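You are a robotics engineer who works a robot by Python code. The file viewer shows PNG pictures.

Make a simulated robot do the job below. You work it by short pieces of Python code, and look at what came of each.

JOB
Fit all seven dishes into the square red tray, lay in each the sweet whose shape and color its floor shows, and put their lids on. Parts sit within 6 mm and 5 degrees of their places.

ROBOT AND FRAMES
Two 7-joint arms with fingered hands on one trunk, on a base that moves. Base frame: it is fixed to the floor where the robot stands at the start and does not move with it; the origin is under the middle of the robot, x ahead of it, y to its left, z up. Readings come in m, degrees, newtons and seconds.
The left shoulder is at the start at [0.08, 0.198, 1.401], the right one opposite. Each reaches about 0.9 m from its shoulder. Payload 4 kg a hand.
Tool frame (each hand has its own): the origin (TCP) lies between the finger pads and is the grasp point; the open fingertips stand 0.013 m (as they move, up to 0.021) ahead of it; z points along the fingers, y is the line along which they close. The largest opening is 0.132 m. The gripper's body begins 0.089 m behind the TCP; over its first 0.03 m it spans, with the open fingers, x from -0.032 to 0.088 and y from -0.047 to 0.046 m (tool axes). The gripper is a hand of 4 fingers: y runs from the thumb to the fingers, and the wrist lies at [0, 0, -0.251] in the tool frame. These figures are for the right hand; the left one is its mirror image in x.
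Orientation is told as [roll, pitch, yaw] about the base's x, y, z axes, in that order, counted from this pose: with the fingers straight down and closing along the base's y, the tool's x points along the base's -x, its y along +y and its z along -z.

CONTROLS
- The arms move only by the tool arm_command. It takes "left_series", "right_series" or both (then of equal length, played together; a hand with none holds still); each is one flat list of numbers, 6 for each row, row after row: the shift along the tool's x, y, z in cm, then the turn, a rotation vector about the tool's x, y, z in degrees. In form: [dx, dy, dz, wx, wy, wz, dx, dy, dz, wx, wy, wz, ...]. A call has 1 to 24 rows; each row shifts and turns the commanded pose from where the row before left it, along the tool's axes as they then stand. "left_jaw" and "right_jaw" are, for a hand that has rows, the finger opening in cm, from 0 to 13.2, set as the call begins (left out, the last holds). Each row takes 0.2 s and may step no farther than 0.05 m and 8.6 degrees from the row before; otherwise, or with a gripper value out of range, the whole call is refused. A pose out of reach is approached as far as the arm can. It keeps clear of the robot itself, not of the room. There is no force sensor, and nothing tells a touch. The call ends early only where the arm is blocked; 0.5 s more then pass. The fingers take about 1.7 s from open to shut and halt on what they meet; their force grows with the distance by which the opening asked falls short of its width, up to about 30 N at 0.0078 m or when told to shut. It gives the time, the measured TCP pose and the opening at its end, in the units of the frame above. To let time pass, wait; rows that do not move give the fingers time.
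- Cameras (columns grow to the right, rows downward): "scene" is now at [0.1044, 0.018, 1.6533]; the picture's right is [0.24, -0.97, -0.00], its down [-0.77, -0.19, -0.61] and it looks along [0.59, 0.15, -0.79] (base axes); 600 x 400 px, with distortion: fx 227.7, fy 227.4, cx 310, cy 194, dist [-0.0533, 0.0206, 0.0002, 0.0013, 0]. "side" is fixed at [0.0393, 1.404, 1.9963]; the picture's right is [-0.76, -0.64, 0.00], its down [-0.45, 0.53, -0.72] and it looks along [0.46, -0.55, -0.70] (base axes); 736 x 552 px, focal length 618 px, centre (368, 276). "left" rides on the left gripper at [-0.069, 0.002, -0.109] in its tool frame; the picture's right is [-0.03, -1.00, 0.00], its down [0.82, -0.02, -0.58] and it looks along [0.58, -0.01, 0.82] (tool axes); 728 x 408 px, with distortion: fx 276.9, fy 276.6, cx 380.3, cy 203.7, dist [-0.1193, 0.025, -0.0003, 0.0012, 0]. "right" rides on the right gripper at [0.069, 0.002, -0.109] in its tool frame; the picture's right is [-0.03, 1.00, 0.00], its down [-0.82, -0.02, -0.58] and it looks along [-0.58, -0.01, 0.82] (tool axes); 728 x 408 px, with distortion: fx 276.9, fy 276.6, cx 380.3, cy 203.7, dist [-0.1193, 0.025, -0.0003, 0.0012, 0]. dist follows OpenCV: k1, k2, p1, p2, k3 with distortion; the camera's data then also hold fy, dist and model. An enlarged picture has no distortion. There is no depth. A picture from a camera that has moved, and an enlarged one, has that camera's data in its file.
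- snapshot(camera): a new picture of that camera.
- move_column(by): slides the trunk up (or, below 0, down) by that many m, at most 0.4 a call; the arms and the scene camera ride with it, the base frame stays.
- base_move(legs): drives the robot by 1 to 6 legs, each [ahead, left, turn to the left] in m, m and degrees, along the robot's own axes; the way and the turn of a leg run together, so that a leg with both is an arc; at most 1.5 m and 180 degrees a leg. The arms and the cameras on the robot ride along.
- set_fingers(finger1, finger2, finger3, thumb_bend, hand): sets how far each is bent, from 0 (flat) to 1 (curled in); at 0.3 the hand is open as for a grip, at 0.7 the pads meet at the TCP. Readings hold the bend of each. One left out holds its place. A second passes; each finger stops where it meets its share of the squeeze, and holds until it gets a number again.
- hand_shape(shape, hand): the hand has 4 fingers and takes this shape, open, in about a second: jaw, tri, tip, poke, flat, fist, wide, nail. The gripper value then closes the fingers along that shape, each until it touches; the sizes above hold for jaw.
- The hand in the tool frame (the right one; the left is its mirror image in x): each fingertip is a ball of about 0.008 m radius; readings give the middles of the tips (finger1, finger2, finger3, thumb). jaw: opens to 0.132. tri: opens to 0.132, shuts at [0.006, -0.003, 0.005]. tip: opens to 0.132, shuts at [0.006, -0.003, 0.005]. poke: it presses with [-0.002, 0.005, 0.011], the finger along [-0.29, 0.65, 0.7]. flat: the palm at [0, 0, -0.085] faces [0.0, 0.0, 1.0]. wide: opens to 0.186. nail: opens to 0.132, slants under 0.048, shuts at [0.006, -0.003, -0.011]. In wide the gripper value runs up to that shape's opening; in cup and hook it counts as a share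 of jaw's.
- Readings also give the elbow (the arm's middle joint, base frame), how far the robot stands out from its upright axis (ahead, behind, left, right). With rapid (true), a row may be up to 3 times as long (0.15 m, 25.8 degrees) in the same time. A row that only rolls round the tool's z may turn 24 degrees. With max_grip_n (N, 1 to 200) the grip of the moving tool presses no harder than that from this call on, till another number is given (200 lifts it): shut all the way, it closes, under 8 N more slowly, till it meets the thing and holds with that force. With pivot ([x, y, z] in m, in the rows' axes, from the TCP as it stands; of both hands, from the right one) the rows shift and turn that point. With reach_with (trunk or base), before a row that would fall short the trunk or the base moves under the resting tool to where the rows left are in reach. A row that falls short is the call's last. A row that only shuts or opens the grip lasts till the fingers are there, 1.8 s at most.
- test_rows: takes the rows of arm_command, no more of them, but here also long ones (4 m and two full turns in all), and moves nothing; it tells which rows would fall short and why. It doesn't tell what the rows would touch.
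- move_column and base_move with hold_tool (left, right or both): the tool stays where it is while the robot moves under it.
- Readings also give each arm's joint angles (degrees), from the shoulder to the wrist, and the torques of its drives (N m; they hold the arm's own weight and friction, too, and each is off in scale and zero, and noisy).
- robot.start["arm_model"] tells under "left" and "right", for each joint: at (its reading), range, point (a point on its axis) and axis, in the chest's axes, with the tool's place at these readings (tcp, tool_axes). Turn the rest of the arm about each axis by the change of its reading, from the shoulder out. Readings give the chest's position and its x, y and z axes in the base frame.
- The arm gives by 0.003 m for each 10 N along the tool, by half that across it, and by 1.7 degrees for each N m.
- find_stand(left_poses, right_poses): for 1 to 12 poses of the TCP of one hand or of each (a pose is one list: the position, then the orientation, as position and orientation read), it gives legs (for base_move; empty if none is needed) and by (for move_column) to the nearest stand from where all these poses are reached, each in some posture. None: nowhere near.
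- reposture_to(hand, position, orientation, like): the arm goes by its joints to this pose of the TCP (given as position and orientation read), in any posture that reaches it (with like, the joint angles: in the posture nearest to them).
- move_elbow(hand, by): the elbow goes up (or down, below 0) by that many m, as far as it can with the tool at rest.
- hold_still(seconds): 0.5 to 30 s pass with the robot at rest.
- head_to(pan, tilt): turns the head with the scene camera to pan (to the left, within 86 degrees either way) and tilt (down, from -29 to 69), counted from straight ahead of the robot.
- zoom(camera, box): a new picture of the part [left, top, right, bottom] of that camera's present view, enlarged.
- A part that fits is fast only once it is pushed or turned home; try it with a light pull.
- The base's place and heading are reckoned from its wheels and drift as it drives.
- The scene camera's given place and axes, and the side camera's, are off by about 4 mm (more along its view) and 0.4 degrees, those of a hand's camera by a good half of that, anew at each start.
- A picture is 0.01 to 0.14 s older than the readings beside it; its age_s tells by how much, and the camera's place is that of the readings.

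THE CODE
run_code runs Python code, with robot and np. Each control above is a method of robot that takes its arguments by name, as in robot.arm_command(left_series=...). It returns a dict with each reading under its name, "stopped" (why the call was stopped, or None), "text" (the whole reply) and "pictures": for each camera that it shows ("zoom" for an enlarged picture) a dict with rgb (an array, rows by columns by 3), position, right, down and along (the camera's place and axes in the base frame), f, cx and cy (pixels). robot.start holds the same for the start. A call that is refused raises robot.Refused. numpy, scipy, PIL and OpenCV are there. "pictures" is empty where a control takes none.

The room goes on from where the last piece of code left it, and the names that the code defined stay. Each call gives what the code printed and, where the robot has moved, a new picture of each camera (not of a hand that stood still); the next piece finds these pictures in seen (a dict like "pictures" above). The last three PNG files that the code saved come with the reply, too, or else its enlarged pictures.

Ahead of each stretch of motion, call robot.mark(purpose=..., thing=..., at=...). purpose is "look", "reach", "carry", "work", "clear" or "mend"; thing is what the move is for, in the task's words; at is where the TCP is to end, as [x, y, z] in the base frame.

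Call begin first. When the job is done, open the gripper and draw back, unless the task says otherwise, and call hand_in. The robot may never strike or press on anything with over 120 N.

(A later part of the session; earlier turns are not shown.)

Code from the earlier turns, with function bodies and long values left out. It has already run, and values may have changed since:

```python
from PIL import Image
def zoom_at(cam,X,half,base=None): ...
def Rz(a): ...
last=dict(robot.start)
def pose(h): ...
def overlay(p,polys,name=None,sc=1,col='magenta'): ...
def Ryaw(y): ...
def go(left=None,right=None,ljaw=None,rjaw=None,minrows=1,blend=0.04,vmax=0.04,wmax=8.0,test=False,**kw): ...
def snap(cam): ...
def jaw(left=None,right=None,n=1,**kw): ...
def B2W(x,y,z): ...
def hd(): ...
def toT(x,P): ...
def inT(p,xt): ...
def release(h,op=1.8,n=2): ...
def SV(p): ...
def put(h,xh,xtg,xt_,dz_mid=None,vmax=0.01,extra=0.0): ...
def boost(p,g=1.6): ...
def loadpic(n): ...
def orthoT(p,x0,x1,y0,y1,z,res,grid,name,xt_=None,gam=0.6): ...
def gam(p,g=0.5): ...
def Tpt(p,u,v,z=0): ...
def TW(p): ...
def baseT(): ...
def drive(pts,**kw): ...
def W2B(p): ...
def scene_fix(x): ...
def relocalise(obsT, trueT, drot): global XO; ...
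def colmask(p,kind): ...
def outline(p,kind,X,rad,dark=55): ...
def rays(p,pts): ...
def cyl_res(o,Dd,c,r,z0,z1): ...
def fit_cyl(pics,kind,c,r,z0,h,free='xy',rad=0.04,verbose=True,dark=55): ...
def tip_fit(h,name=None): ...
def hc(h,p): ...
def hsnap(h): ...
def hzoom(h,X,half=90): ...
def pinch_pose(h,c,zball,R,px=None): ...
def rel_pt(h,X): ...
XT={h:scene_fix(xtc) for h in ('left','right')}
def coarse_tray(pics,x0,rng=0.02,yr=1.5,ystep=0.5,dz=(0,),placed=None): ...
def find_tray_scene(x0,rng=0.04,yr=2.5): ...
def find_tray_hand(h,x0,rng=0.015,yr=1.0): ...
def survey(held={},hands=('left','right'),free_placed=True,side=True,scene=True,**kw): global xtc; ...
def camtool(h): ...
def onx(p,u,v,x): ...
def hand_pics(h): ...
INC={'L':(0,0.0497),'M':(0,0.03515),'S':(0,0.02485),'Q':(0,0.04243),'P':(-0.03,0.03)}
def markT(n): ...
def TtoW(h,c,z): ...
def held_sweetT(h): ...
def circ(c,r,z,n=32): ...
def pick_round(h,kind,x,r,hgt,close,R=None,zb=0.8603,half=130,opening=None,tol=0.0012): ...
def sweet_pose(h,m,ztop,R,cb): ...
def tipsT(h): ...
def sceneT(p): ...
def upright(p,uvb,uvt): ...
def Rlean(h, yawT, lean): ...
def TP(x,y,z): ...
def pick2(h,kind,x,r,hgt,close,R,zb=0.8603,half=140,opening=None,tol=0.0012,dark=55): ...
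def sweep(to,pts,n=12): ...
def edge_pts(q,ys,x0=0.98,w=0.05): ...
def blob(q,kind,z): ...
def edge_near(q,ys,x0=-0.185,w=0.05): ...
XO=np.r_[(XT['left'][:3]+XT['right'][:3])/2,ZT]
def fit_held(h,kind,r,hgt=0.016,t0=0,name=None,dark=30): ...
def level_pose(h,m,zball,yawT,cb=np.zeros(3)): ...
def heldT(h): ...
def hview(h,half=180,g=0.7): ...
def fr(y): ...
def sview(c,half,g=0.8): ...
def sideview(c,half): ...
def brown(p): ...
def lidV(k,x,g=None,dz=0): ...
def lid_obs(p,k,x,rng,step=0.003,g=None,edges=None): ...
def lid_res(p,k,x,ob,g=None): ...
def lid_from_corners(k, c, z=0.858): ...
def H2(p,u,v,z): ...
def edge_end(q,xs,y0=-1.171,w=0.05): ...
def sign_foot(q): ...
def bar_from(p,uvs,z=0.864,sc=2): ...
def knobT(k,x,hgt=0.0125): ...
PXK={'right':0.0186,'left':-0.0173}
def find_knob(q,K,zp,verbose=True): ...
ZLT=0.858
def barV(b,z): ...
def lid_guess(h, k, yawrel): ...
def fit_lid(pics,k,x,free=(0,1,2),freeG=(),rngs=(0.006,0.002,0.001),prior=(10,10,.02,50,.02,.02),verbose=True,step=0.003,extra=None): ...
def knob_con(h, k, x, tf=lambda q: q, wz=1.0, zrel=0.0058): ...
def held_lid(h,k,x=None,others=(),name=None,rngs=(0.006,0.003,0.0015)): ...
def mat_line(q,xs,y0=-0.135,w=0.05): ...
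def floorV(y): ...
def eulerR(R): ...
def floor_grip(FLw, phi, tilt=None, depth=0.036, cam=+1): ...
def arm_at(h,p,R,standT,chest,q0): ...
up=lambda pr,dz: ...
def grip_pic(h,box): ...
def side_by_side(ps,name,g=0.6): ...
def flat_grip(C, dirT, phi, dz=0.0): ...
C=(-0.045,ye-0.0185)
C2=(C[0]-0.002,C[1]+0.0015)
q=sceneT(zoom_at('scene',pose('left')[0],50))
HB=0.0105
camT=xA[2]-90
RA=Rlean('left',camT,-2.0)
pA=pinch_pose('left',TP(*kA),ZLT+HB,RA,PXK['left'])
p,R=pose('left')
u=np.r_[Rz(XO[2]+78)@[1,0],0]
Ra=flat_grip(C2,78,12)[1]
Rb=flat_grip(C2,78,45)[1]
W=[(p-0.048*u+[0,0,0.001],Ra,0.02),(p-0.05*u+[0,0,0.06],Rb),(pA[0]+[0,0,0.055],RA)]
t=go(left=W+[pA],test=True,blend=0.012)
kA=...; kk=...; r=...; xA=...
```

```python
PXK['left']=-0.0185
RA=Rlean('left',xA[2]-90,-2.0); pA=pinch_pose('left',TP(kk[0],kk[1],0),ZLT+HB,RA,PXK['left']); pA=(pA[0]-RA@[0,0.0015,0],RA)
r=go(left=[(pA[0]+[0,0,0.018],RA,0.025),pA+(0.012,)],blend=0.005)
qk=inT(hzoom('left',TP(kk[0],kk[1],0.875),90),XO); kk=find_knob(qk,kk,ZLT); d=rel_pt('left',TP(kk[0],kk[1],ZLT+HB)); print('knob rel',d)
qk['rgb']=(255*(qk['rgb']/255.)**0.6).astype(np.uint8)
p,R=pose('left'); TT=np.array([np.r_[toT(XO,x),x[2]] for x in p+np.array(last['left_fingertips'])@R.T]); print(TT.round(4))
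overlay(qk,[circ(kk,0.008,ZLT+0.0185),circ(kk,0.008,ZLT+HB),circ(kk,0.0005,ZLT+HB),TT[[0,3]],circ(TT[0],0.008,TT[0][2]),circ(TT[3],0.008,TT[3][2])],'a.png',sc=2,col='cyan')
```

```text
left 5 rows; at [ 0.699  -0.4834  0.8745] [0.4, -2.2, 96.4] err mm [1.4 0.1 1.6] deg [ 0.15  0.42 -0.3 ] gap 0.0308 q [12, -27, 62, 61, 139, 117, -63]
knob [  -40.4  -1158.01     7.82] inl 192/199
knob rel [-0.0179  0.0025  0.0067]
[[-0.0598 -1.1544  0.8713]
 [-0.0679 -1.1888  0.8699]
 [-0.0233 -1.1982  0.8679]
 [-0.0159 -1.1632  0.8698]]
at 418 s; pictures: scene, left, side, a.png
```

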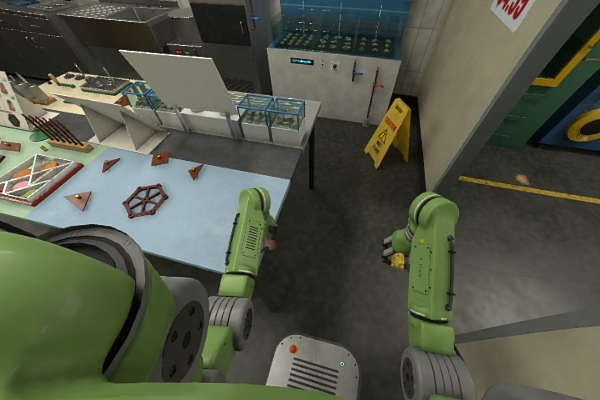

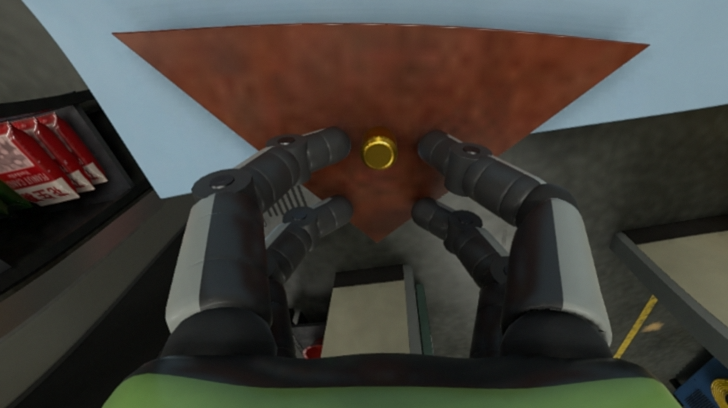

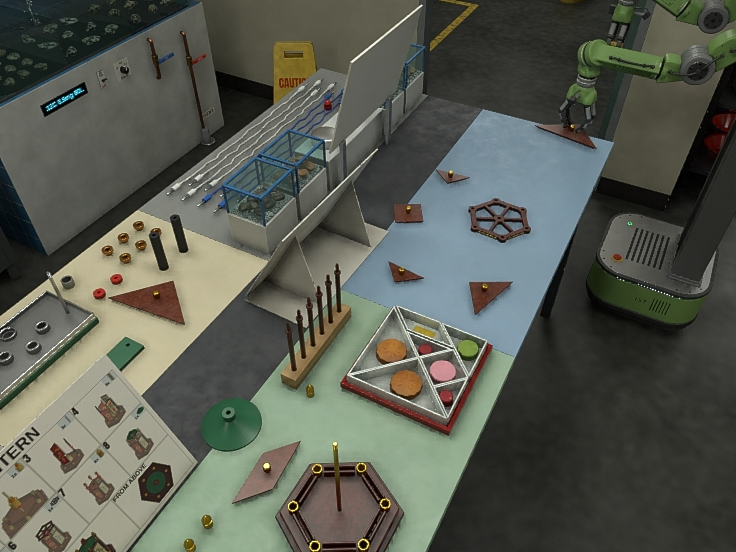

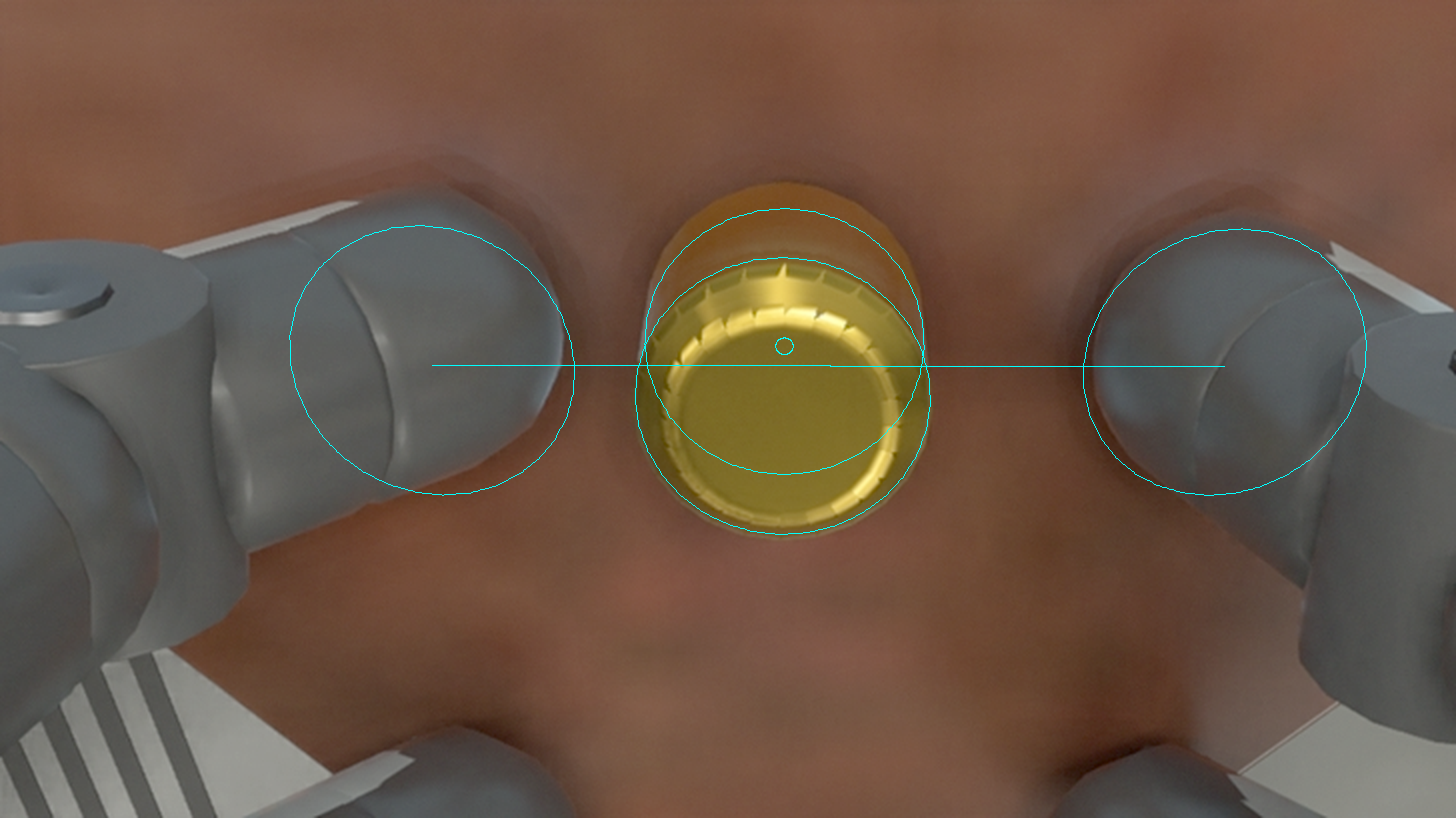

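```python
p,R=pose('left'); go(left=[(p+R@[0.0008,0.0022,0.0008],R)])
jaw(left=0.0,n=1)
p,R=pose('left')
robot.mark(purpose='carry',thing='large lid and yellow sweet to the tray',at=[float(v) for v in TP(0.0,0.07,0.95)])
r=go(left=[(p+[0,0,0.02],R,0.012)])
print(last['left_fingertips'],last['left_bend'])
x=held_lid('left','L',lid_guess('left','L',-90.0),name='a.png')
BOXK=[330,110,440,172]; k0=grip_pic('left',BOXK)
```

```text
left 1 rows; at [ 0.6953 -0.4842  0.8737] [0.4, -2.2, 96.4] err mm [-1.6  0.2  0. ] deg [0. 0. 0.] gap 0.0308 q [12, -28, 62, 62, 139, 117, -63]
left gap 0.0139 bend [0.65, 0.66, 0.66, 0.67] tips [[-17.3, 15.5, 5.7], [18.3, 14.5, 4.7], [18.0, -16.1, 5.4], [-18.1, -13.7, 4.0]] [0.6957, -0.4843, 0.8738] [0.4, -2.2, 96.4]
left 2 rows; at [ 0.696  -0.4841  0.8928] [0.3, -2.2, 96.7] err mm [ 0.3  0.2 -1. ] deg [ 0.01 -0.1   0.3 ] gap 0.006 q [12, -29, 65, 63, 137, 121, -65]
[[-0.0174, 0.0055, 0.002], [0.0176, 0.0045, 0.0054], [0.0174, -0.0068, 0.0038], [-0.0179, -0.0066, 0.0017]] [0.72, 0.71, 0.71, 0.68]
lid L [  0.6623  -0.4989 -35.2411   0.8935 -20.1355  -7.7442] {} [('0/0', None), ('1/1', 0.01), ('58/58', 0.0)] rms 0.02 [ 0.  0. -0. -0.]
  knob in tool [-0.0265  0.0006  0.0057] lid axes in tool [ -21.6   -9.4 -131.7]
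at 421 s; pictures: scene, left, side, a.png
```

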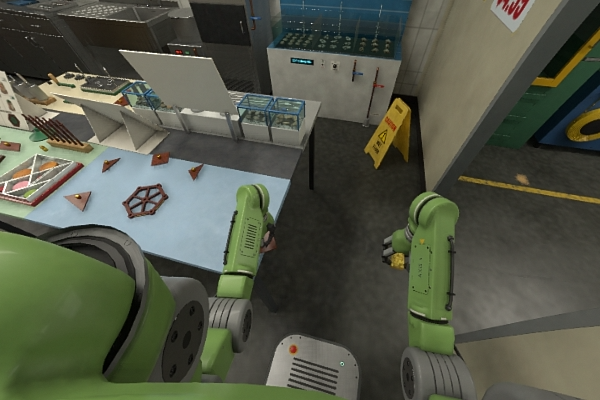

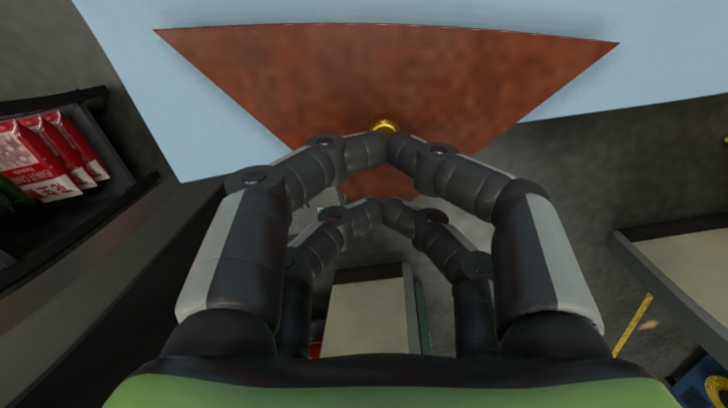

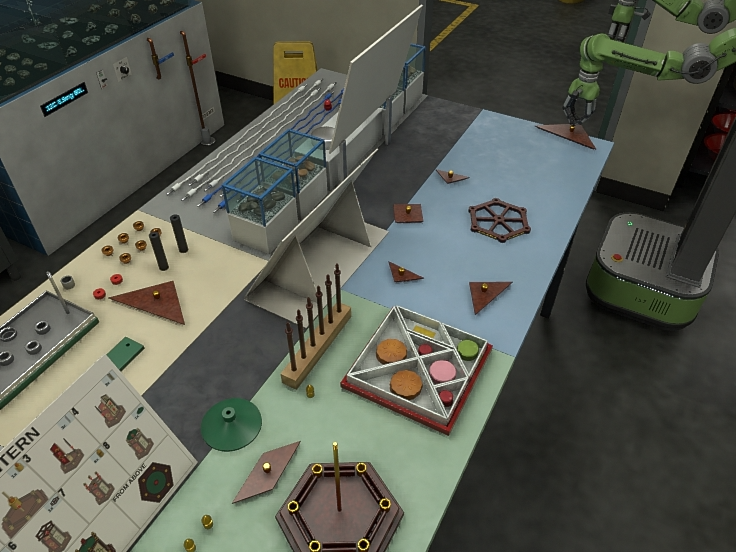

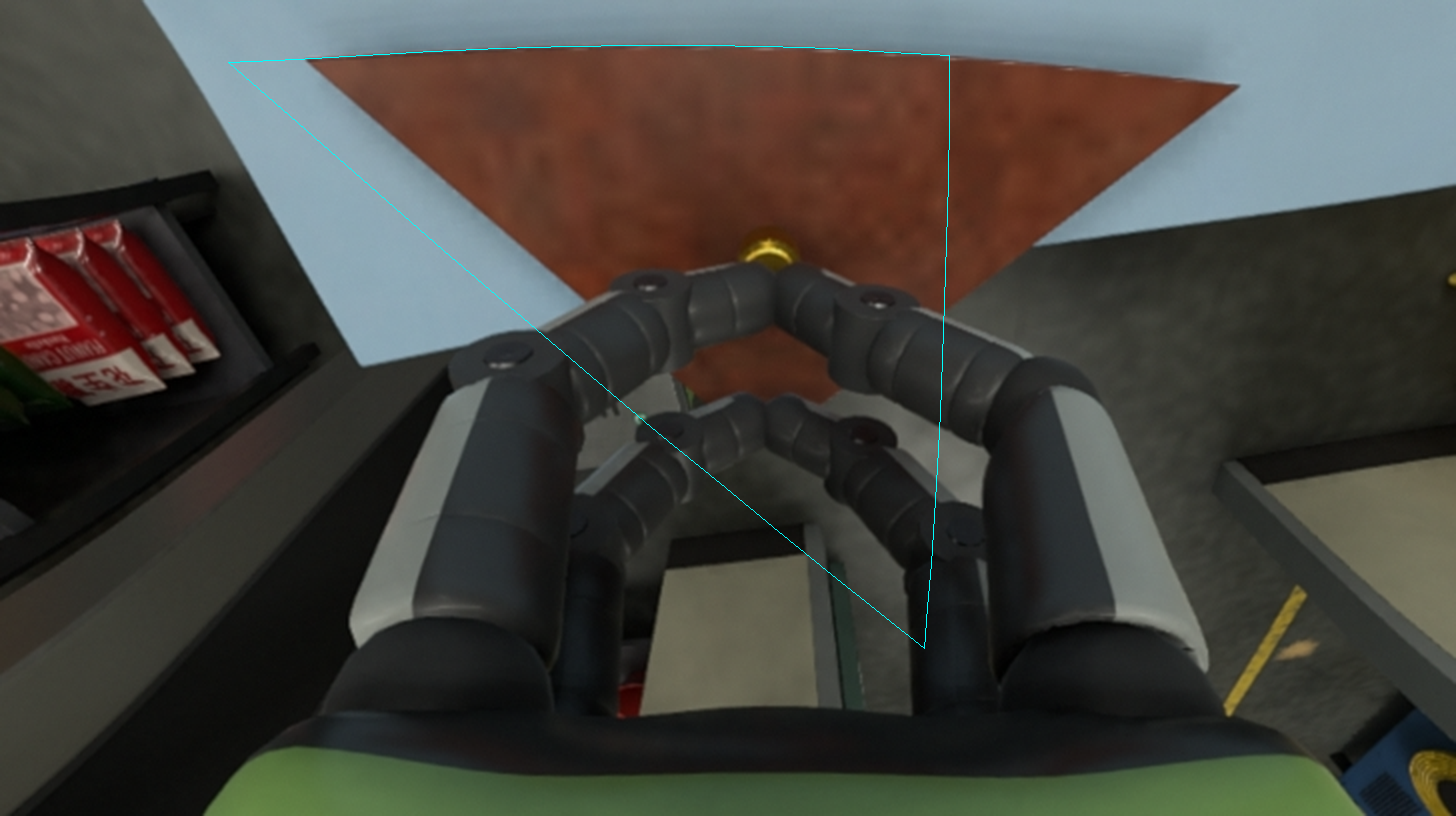

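```python
import linecache,re
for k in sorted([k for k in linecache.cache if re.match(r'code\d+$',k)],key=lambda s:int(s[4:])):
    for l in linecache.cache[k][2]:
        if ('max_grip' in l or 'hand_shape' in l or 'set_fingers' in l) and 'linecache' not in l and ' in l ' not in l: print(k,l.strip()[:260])
ql=[inT(p,XO) for p in hand_pics('left')]
print(xA.round(4)); x=fit_lid(ql,'L',xA,rngs=(0.008,0.003,0.001)); fit_lid(ql,'L',x,free=(0,1,2,3),rngs=(0.002,0.001))
print(last['time_s'],last['left_joint torques'])
```

```text
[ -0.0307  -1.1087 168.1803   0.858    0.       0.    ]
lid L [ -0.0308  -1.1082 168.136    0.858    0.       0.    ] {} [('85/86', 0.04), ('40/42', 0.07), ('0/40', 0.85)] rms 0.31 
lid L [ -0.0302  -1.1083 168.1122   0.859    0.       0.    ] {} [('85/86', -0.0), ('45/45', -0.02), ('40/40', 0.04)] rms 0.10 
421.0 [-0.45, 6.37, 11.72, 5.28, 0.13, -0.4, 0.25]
at 421 s; pictures: 904_zoom.png, 905_zoom.png, 906_zoom.png
```

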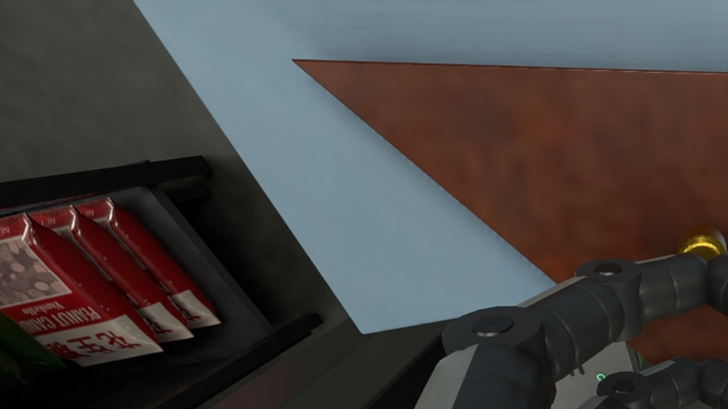

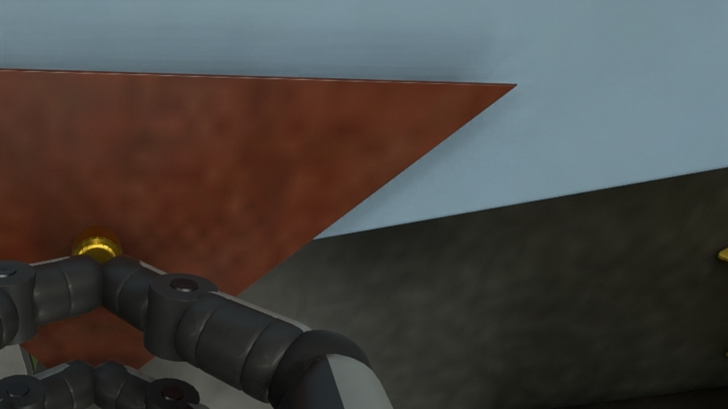

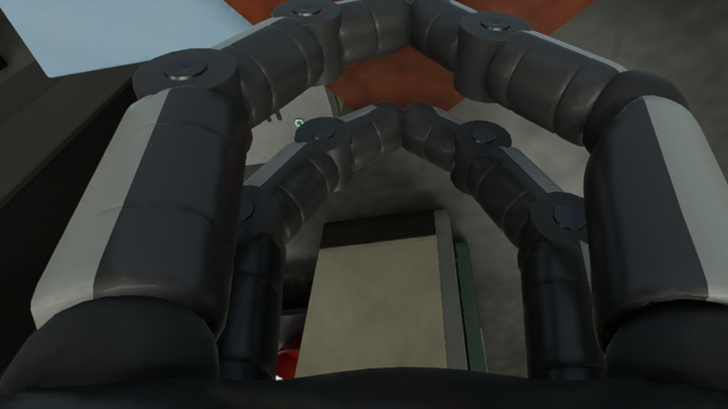

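```python
ZP=0.8588; xA=np.r_[x[:3],ZP,0,0]; xA[:2]=[-0.0302,-1.1083]; kA=knobT('L',xA)
PXK['left']=-0.0188
def knob_pose(h,kk,zp,R,hb=0.0125): 
    p,R=pinch_pose(h,TP(kk[0],kk[1],0),zp+hb,R,PXK[h]); return p-R@[0,{'left':0.0004,'right':0.0}[h],0],R
RA=Rlean('left',xA[2]-90,0); pA=knob_pose('left',kA,ZP,RA)
robot.mark(purpose='mend',thing='large lid knob, new grip',at=[float(v) for v in pA[0]])
p,R=pose('left')
r=go(left=[(p+[0,0,0.001],RA,0.001),pA+(0.011,)],ljaw=3.0,blend=0.001)
def knob_check(h,kk,zp,name='a.png'):
    qk=inT(hzoom(h,TP(kk[0],kk[1],zp+0.017),90),XO); kk=find_knob(qk,kk,zp); p,R=pose(h)
    d=rel_pt(h,TP(kk[0],kk[1],zp+0.0125)); print('knob rel',d.round(4))
    TT=np.array([np.r_[toT(XO,x),x[2]] for x in p+np.array(last[h+'_fingertips'])@R.T]); print('tips over plate',((TT[:,2]-zp)*1e3).round(1))
    qk['rgb']=(255*(qk['rgb']/255.)**0.6).astype(np.uint8); zb=TT[[0,3],2].mean()
    overlay(qk,[circ(kk,0.008,zp+0.0185),circ(kk,0.0005,zb)],name,sc=1,col='cyan'); return kk,d
kk,d=knob_check('left',kA,ZP)
```

```text
left 4 rows; at [ 0.6968 -0.4847  0.8773] [0.0, 0.3, 96.7] err mm [ 0.1 -1.4  1. ] deg [-0.3  -0.03  0.03] gap 0.0298 q [13, -27, 62, 61, 140, 118, -65]
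knob [  -40.   -1156.88     7.74] inl 178/198
knob rel [-0.0204 -0.      0.0059]
tips over plate [14.3 13.2 13.  13.4]
at 422 s; pictures: scene, left, side, a.png
```

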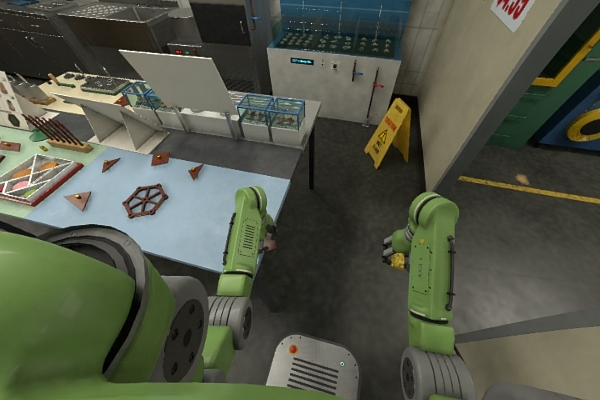

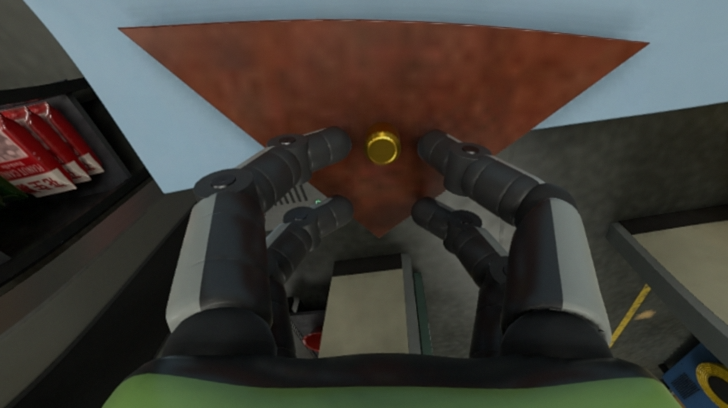

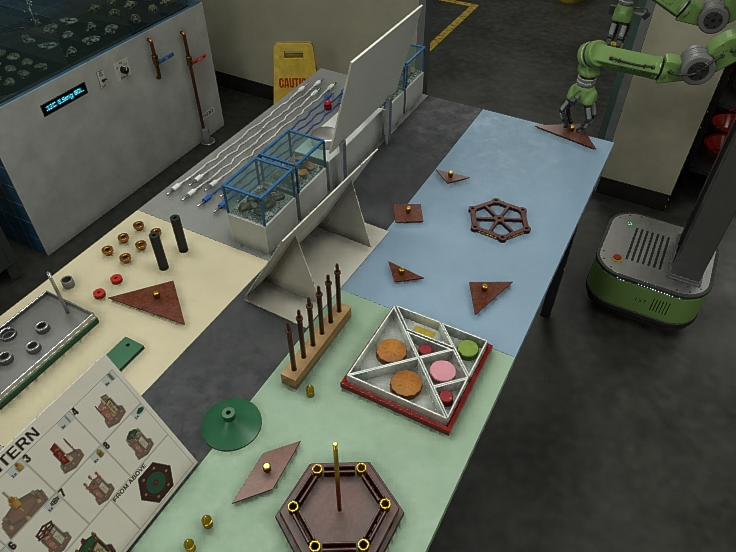

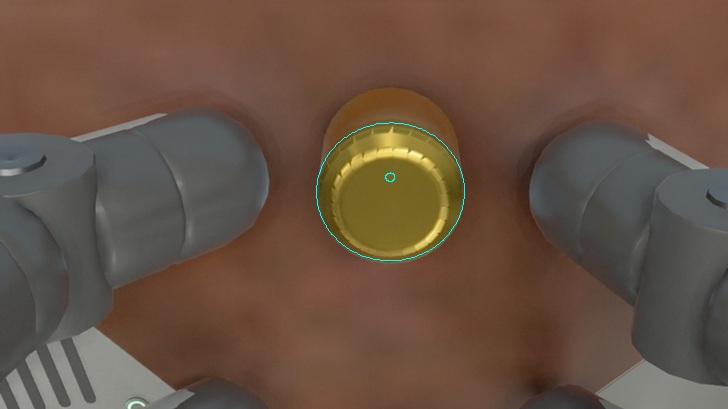

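```python
p,R=pose('left'); go(left=[(p+R@[-0.0007,0,0.0014],R)])
jaw(left=0.0,n=1); print(last['time_s']); k0=grip_pic('left',[310,105,460,190])
jaw(left=0.0,n=3); print(last['time_s']); k1=grip_pic('left',[310,105,460,190])
side_by_side([k0,k1],'a.png')
```

```text
left 1 rows; at [ 0.6965 -0.4825  0.8746] [0.0, 0.3, 96.7] err mm [-0.2  1.5 -1.3] deg [0. 0. 0.] gap 0.0298 q [13, -27, 62, 61, 140, 118, -65]
left gap 0.0096 bend [0.65, 0.7, 0.7, 0.65] tips [[-17.7, 15.6, 5.0], [18.4, 8.2, 5.2], [18.2, -8.5, 4.5], [-18.1, -15.0, 4.8]] [0.6963, -0.4825, 0.8745] [0.0, 0.3, 96.7]
424.0
left gap 0.0083 bend [0.67, 0.72, 0.71, 0.66] tips [[-18.9, 12.9, 5.7], [18.5, 5.1, 4.6], [18.3, -5.7, 4.0], [-17.4, -13.5, 4.5]] [0.6964, -0.4824, 0.8744] [0.0, 0.3, 96.7]
424.9
at 425 s; pictures: scene, left, side, a.png
```

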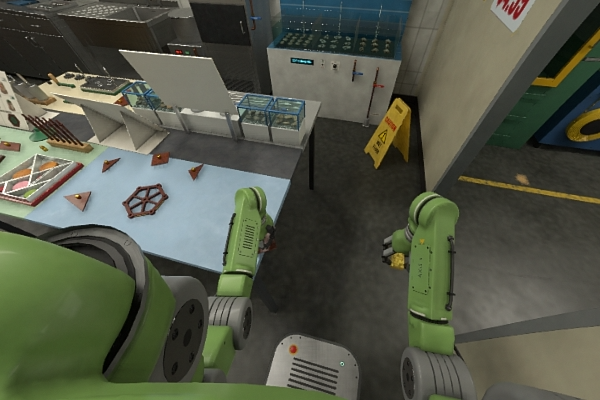

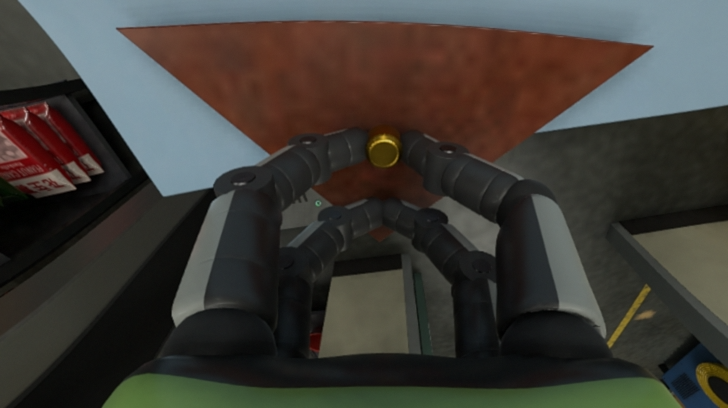

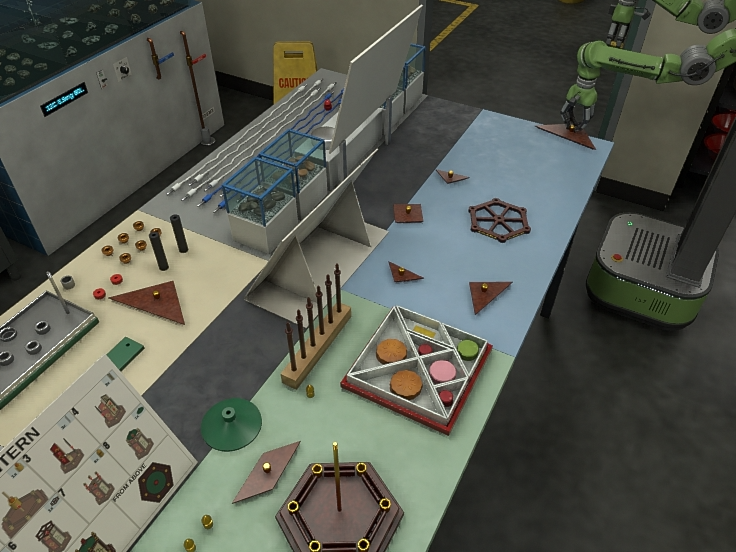

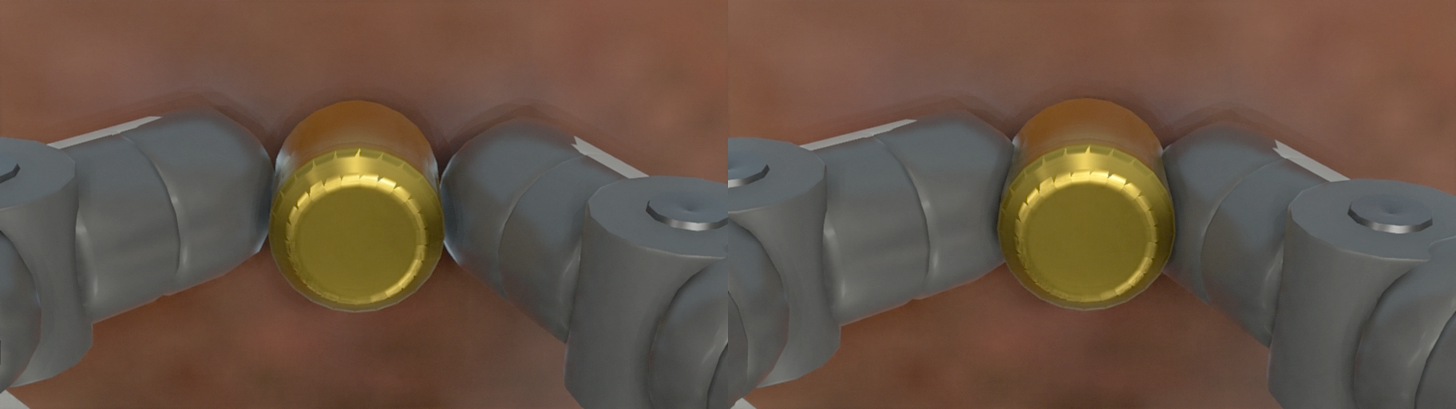

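```python
p,R=pose('left')
robot.mark(purpose='carry',thing='large lid and yellow sweet to the tray',at=[float(v) for v in TP(0.0,0.07,0.95)])
r=go(left=[(p+[0,0,0.025],R,0.012)])
print(last['left_fingertips'],last['time_s'])
k2=grip_pic('left',[310,105,460,190]); side_by_side([k1,k2],'b.png')
def lid_guess(h,k,yawrel,hb=0.0125):
    p,R=pose(h); K=p+R@np.array([PXK[h],0,0.0055]); y=last[h+'_orientation'][2]+yawrel
    return np.r_[K[:2]-Rz(y)@np.array(INC[k]),y,K[2]-hb,0,0]
x=lid_guess('left','L',90.0); x=held_lid('left','L',x,name='a.png',rngs=(0.008,0.004,0.0015))
```

```text
left 4 rows; at [ 0.6966 -0.4822  0.899 ] [-0.1, 0.3, 96.7] err mm [ 0.2  0.2 -0.4] deg [ 0.01 -0.1   0.  ] gap 0.0075 q [13, -28, 66, 62, 138, 123, -68]
[[-0.0186, 0.0127, 0.0034], [0.0185, 0.0051, 0.0046], [0.0183, -0.0057, 0.004], [-0.0192, -0.0126, 0.0048]] 426.2
lid L [  0.6873  -0.414  187.388    0.8817   1.4037  -0.003 ] {} [('85/85', 0.03), ('42/42', 0.05), ('36/36', 0.08)] rms 0.07 [-0.1 -0.2  0.1 -2.5]
  knob in tool [-0.0195  0.0007  0.0035] lid axes in tool [ 1.1 -0.1 90.7]
at 426 s; pictures: scene, left, side, b.png, a.png
```

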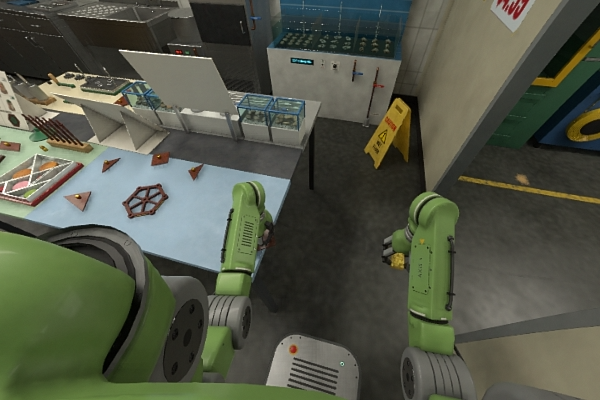

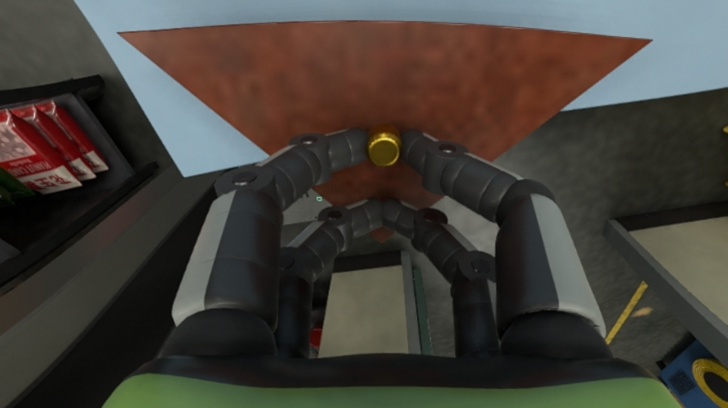

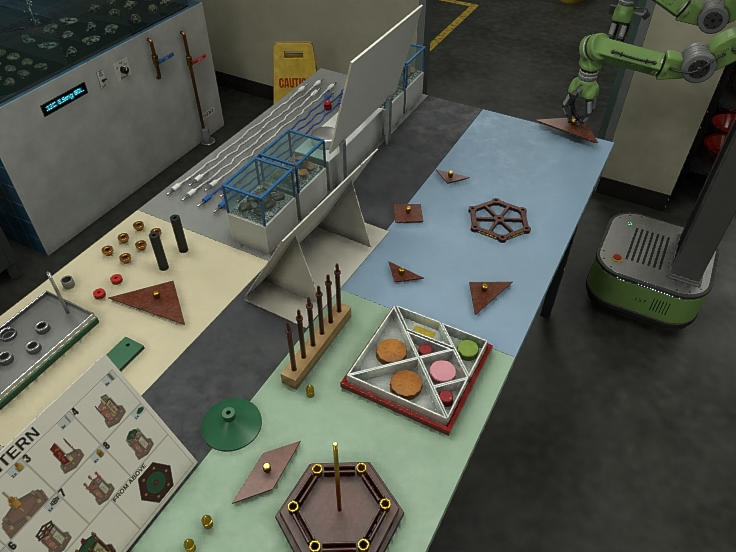

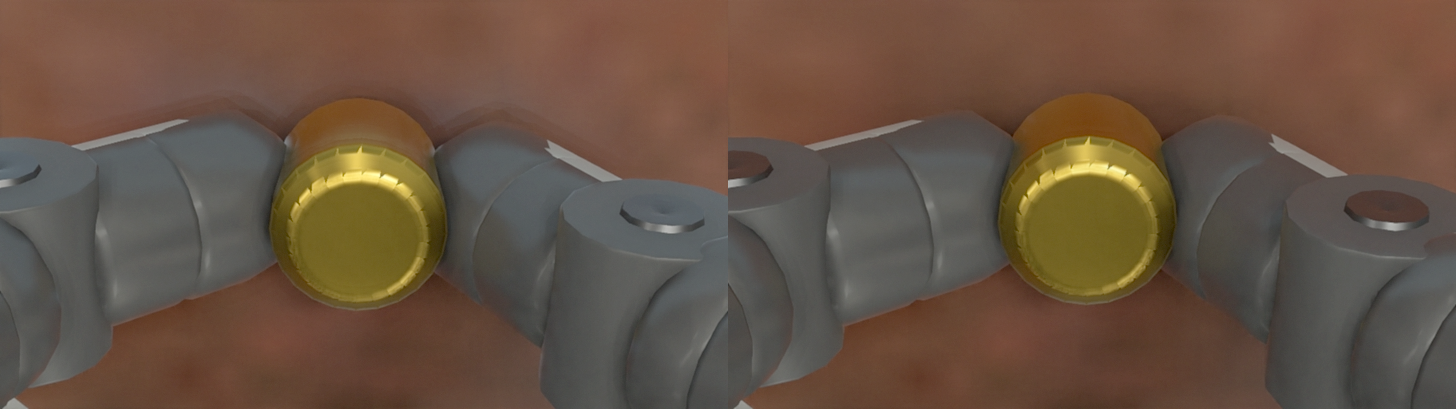

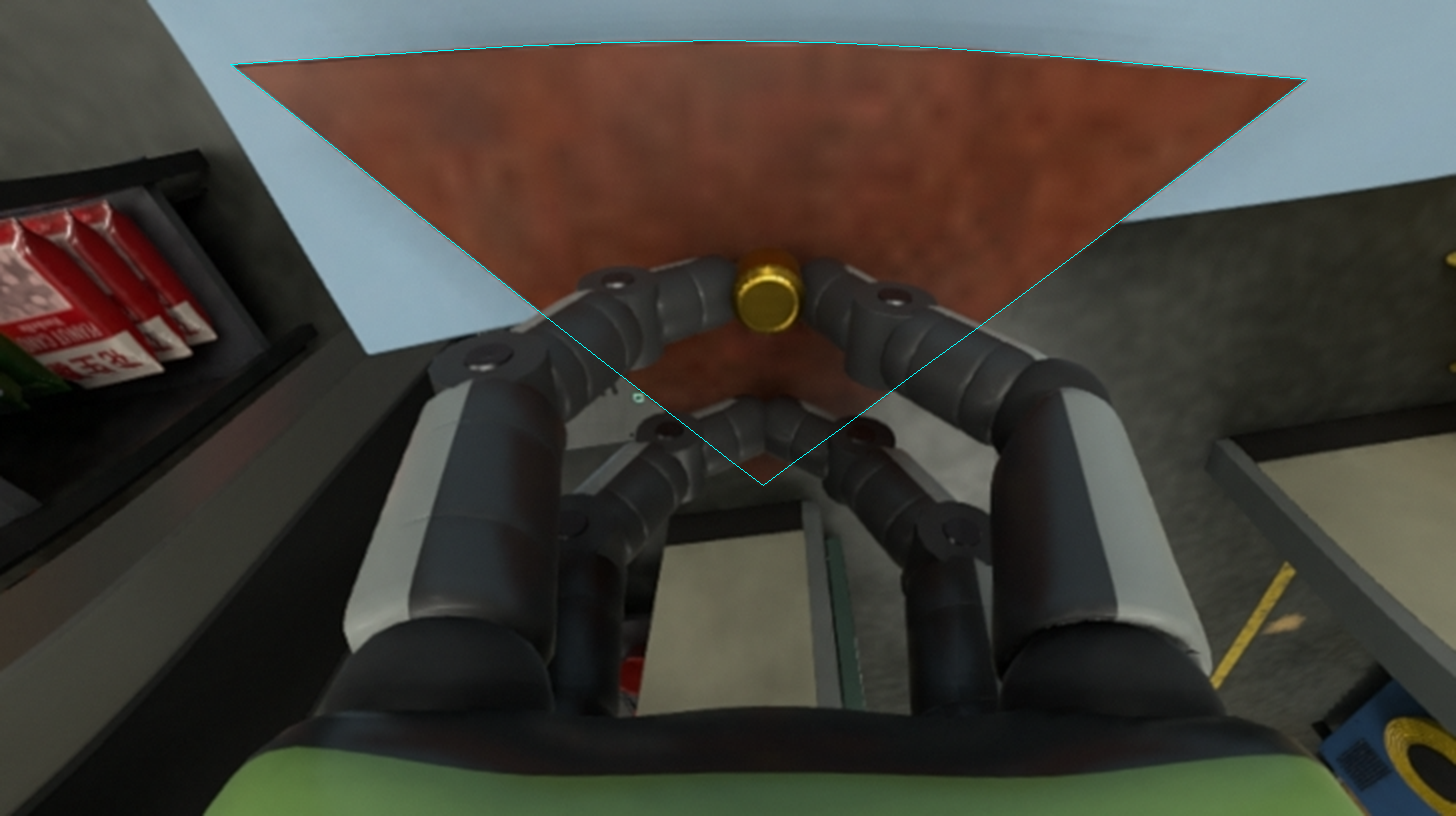

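```python
r=drive([(-0.49,-1.06,0)])
k3=grip_pic('left',[310,105,460,190]); side_by_side([k2,k3],'b.png')
print(last['left_fingertips'])
x=held_lid('left','L',name='a.png')
```

```text
legs [[-0.02, 0.393, 0.097]]
at T [-0.49  -1.071 -0.231] t 429.0 [0.49, 0.275, 0.374, 0.275]
[[-0.0186, 0.0127, 0.0034], [0.0185, 0.0051, 0.0046], [0.0183, -0.0057, 0.004], [-0.0184, -0.0122, 0.0041]]
lid L [   0.5497   -0.0581 -173.0673    0.8824    1.4232    0.2768] {} [('85/85', 0.03), ('43/43', 0.05), ('41/41', 0.04)] rms 0.06 [-0.1 -0.1  0.1 -2.1]
  knob in tool [-0.0186 -0.0007  0.0039] lid axes in tool [ 1.3  0.3 90.4]
at 429 s; pictures: scene, right, left, side, b.png, a.png
```

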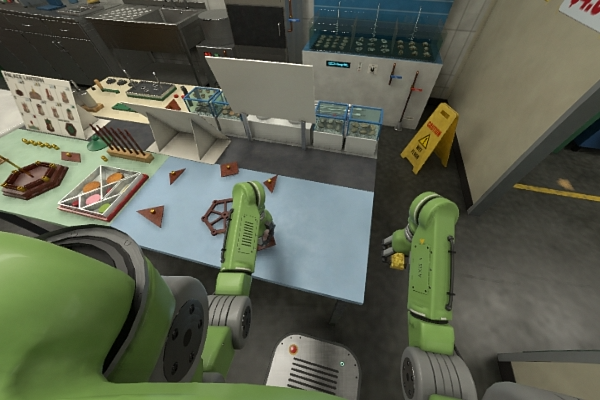

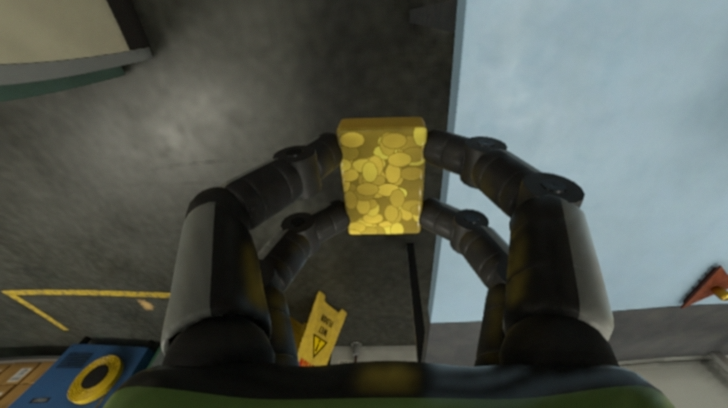

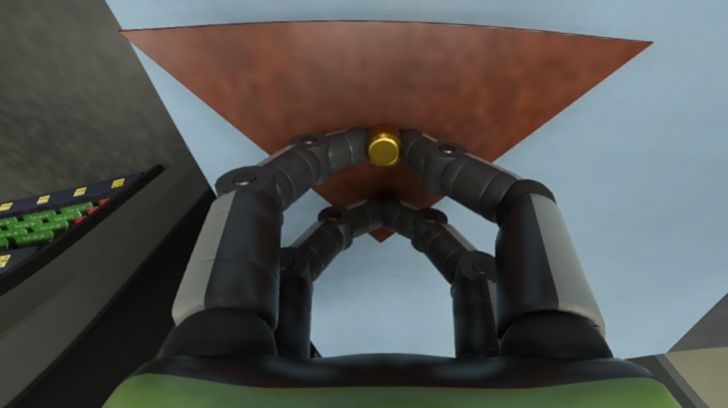

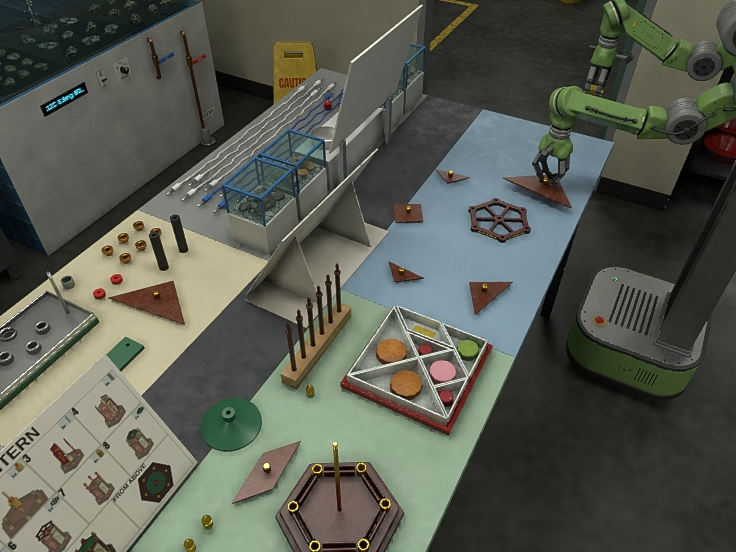

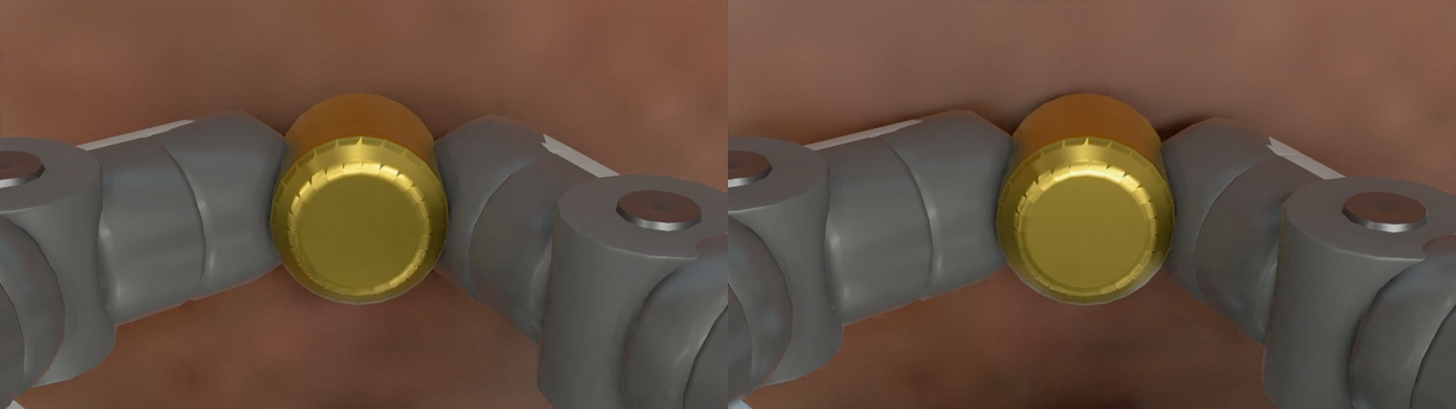

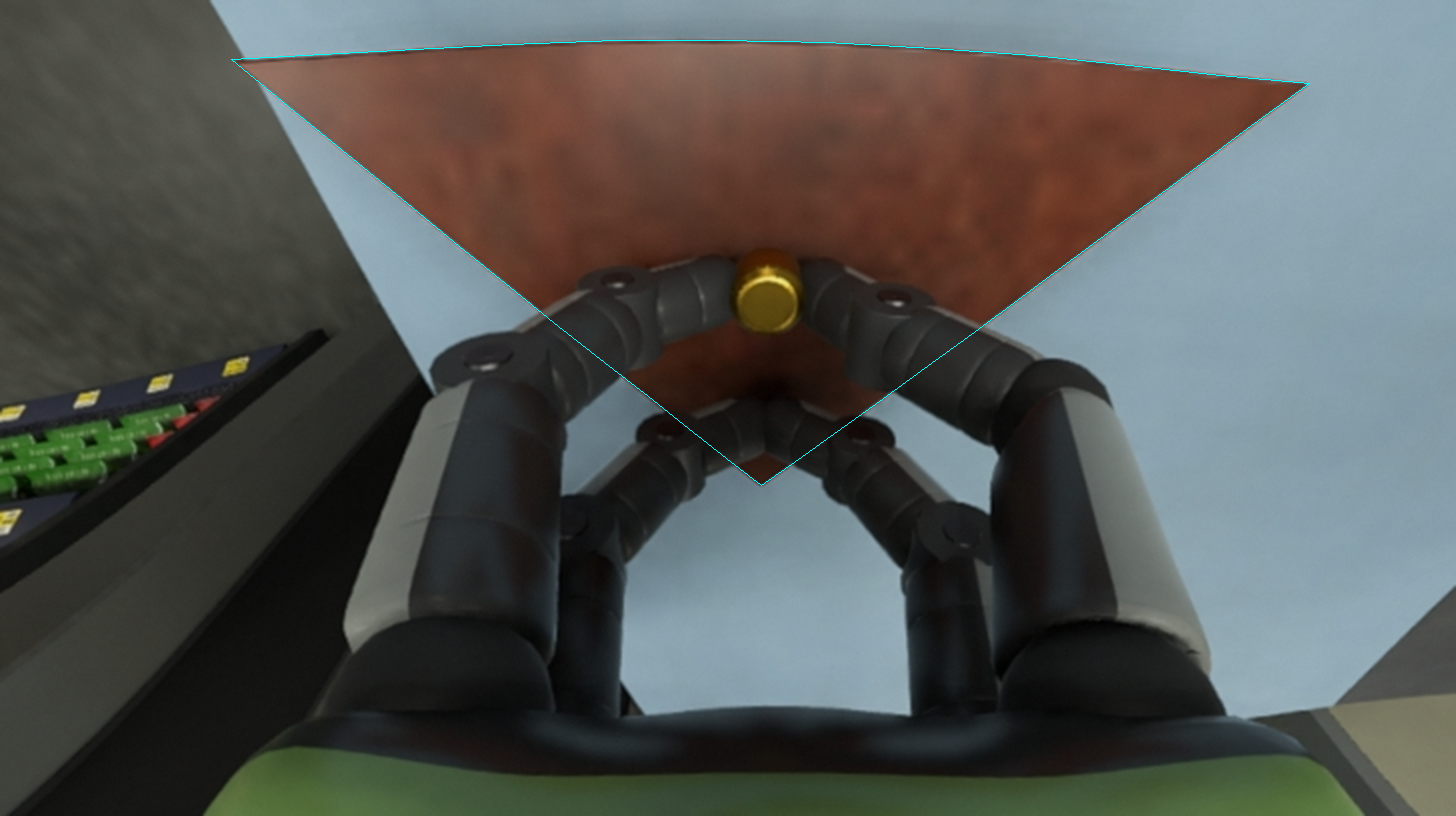

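```python
p,R=pose('left')
r=go(left=[(p+[0,0,0.04],R,0.03),(B2W(0.42,0.18,0.965),Ryaw(hd()+90))])
r=drive([(-0.425,-0.015,0)])
k4=grip_pic('left',[310,105,460,190]); side_by_side([k2,k4],'b.png')
xtc=find_tray_scene(XO); print(xtc,XO)
XT['right']=find_tray_hand('right',scene_fix(xtc)); XT['left']=find_tray_hand('left',scene_fix(xtc)); print(XT)
py=hzoom('right',pose('right')[0],150); Image.fromarray(py['rgb']).resize((1456,818)).save('a.png')
```

```text
left 5 rows; at [ 0.5829 -0.2211  0.9674] [-0.1, 0.4, 108.5] err mm [-0.   1.9  2.4] deg [-0.35 -0.22  0.19] gap 0.0076 q [-3, -34, 74, 69, 127, 139, -50]
legs [[0.064, 1.053, 0.225]]
at T [-0.425 -0.035  0.416] t 437.2 [0.483, 0.275, 0.275, 0.275]
reg [ 0.3608  0.6409 18.9348  0.8555] {'edge': (31, 99), 'ring': (2, 6), 'Lfar': (113, 114), 'M': (82, 82), 'Q': (68, 68), 'Si': (50, 51), 'Lleft': (109, 109), 'P': (50, 50), 'Sb': (56, 56)}
[ 0.3608  0.6409 18.9348  0.8555] [ 0.3646  0.6451 18.5372  0.8505]
reg [ 0.3572  0.647  19.0054  0.8543] {'edge': (0, 0), 'ring': (0, 0), 'Lfar': (67, 69), 'M': (41, 41), 'Q': (36, 36), 'Si': (66, 66), 'Lleft': (69, 69), 'P': (70, 70), 'Sb': (0, 0)}
reg [ 0.3578  0.649  19.045   0.8533] {'edge': (10, 10), 'ring': (0, 0), 'Lfar': (56, 56), 'M': (35, 36), 'Q': (35, 35), 'Si': (52, 52), 'Lleft': (66, 66), 'P': (70, 70), 'Sb': (14, 15)}
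{'left': array([ 0.3578,  0.649 , 19.045 ,  0.8533]), 'right': array([ 0.3572,  0.647 , 19.0054,  0.8543])}
at 437 s; pictures: scene, right, left, side, b.png, a.png
```

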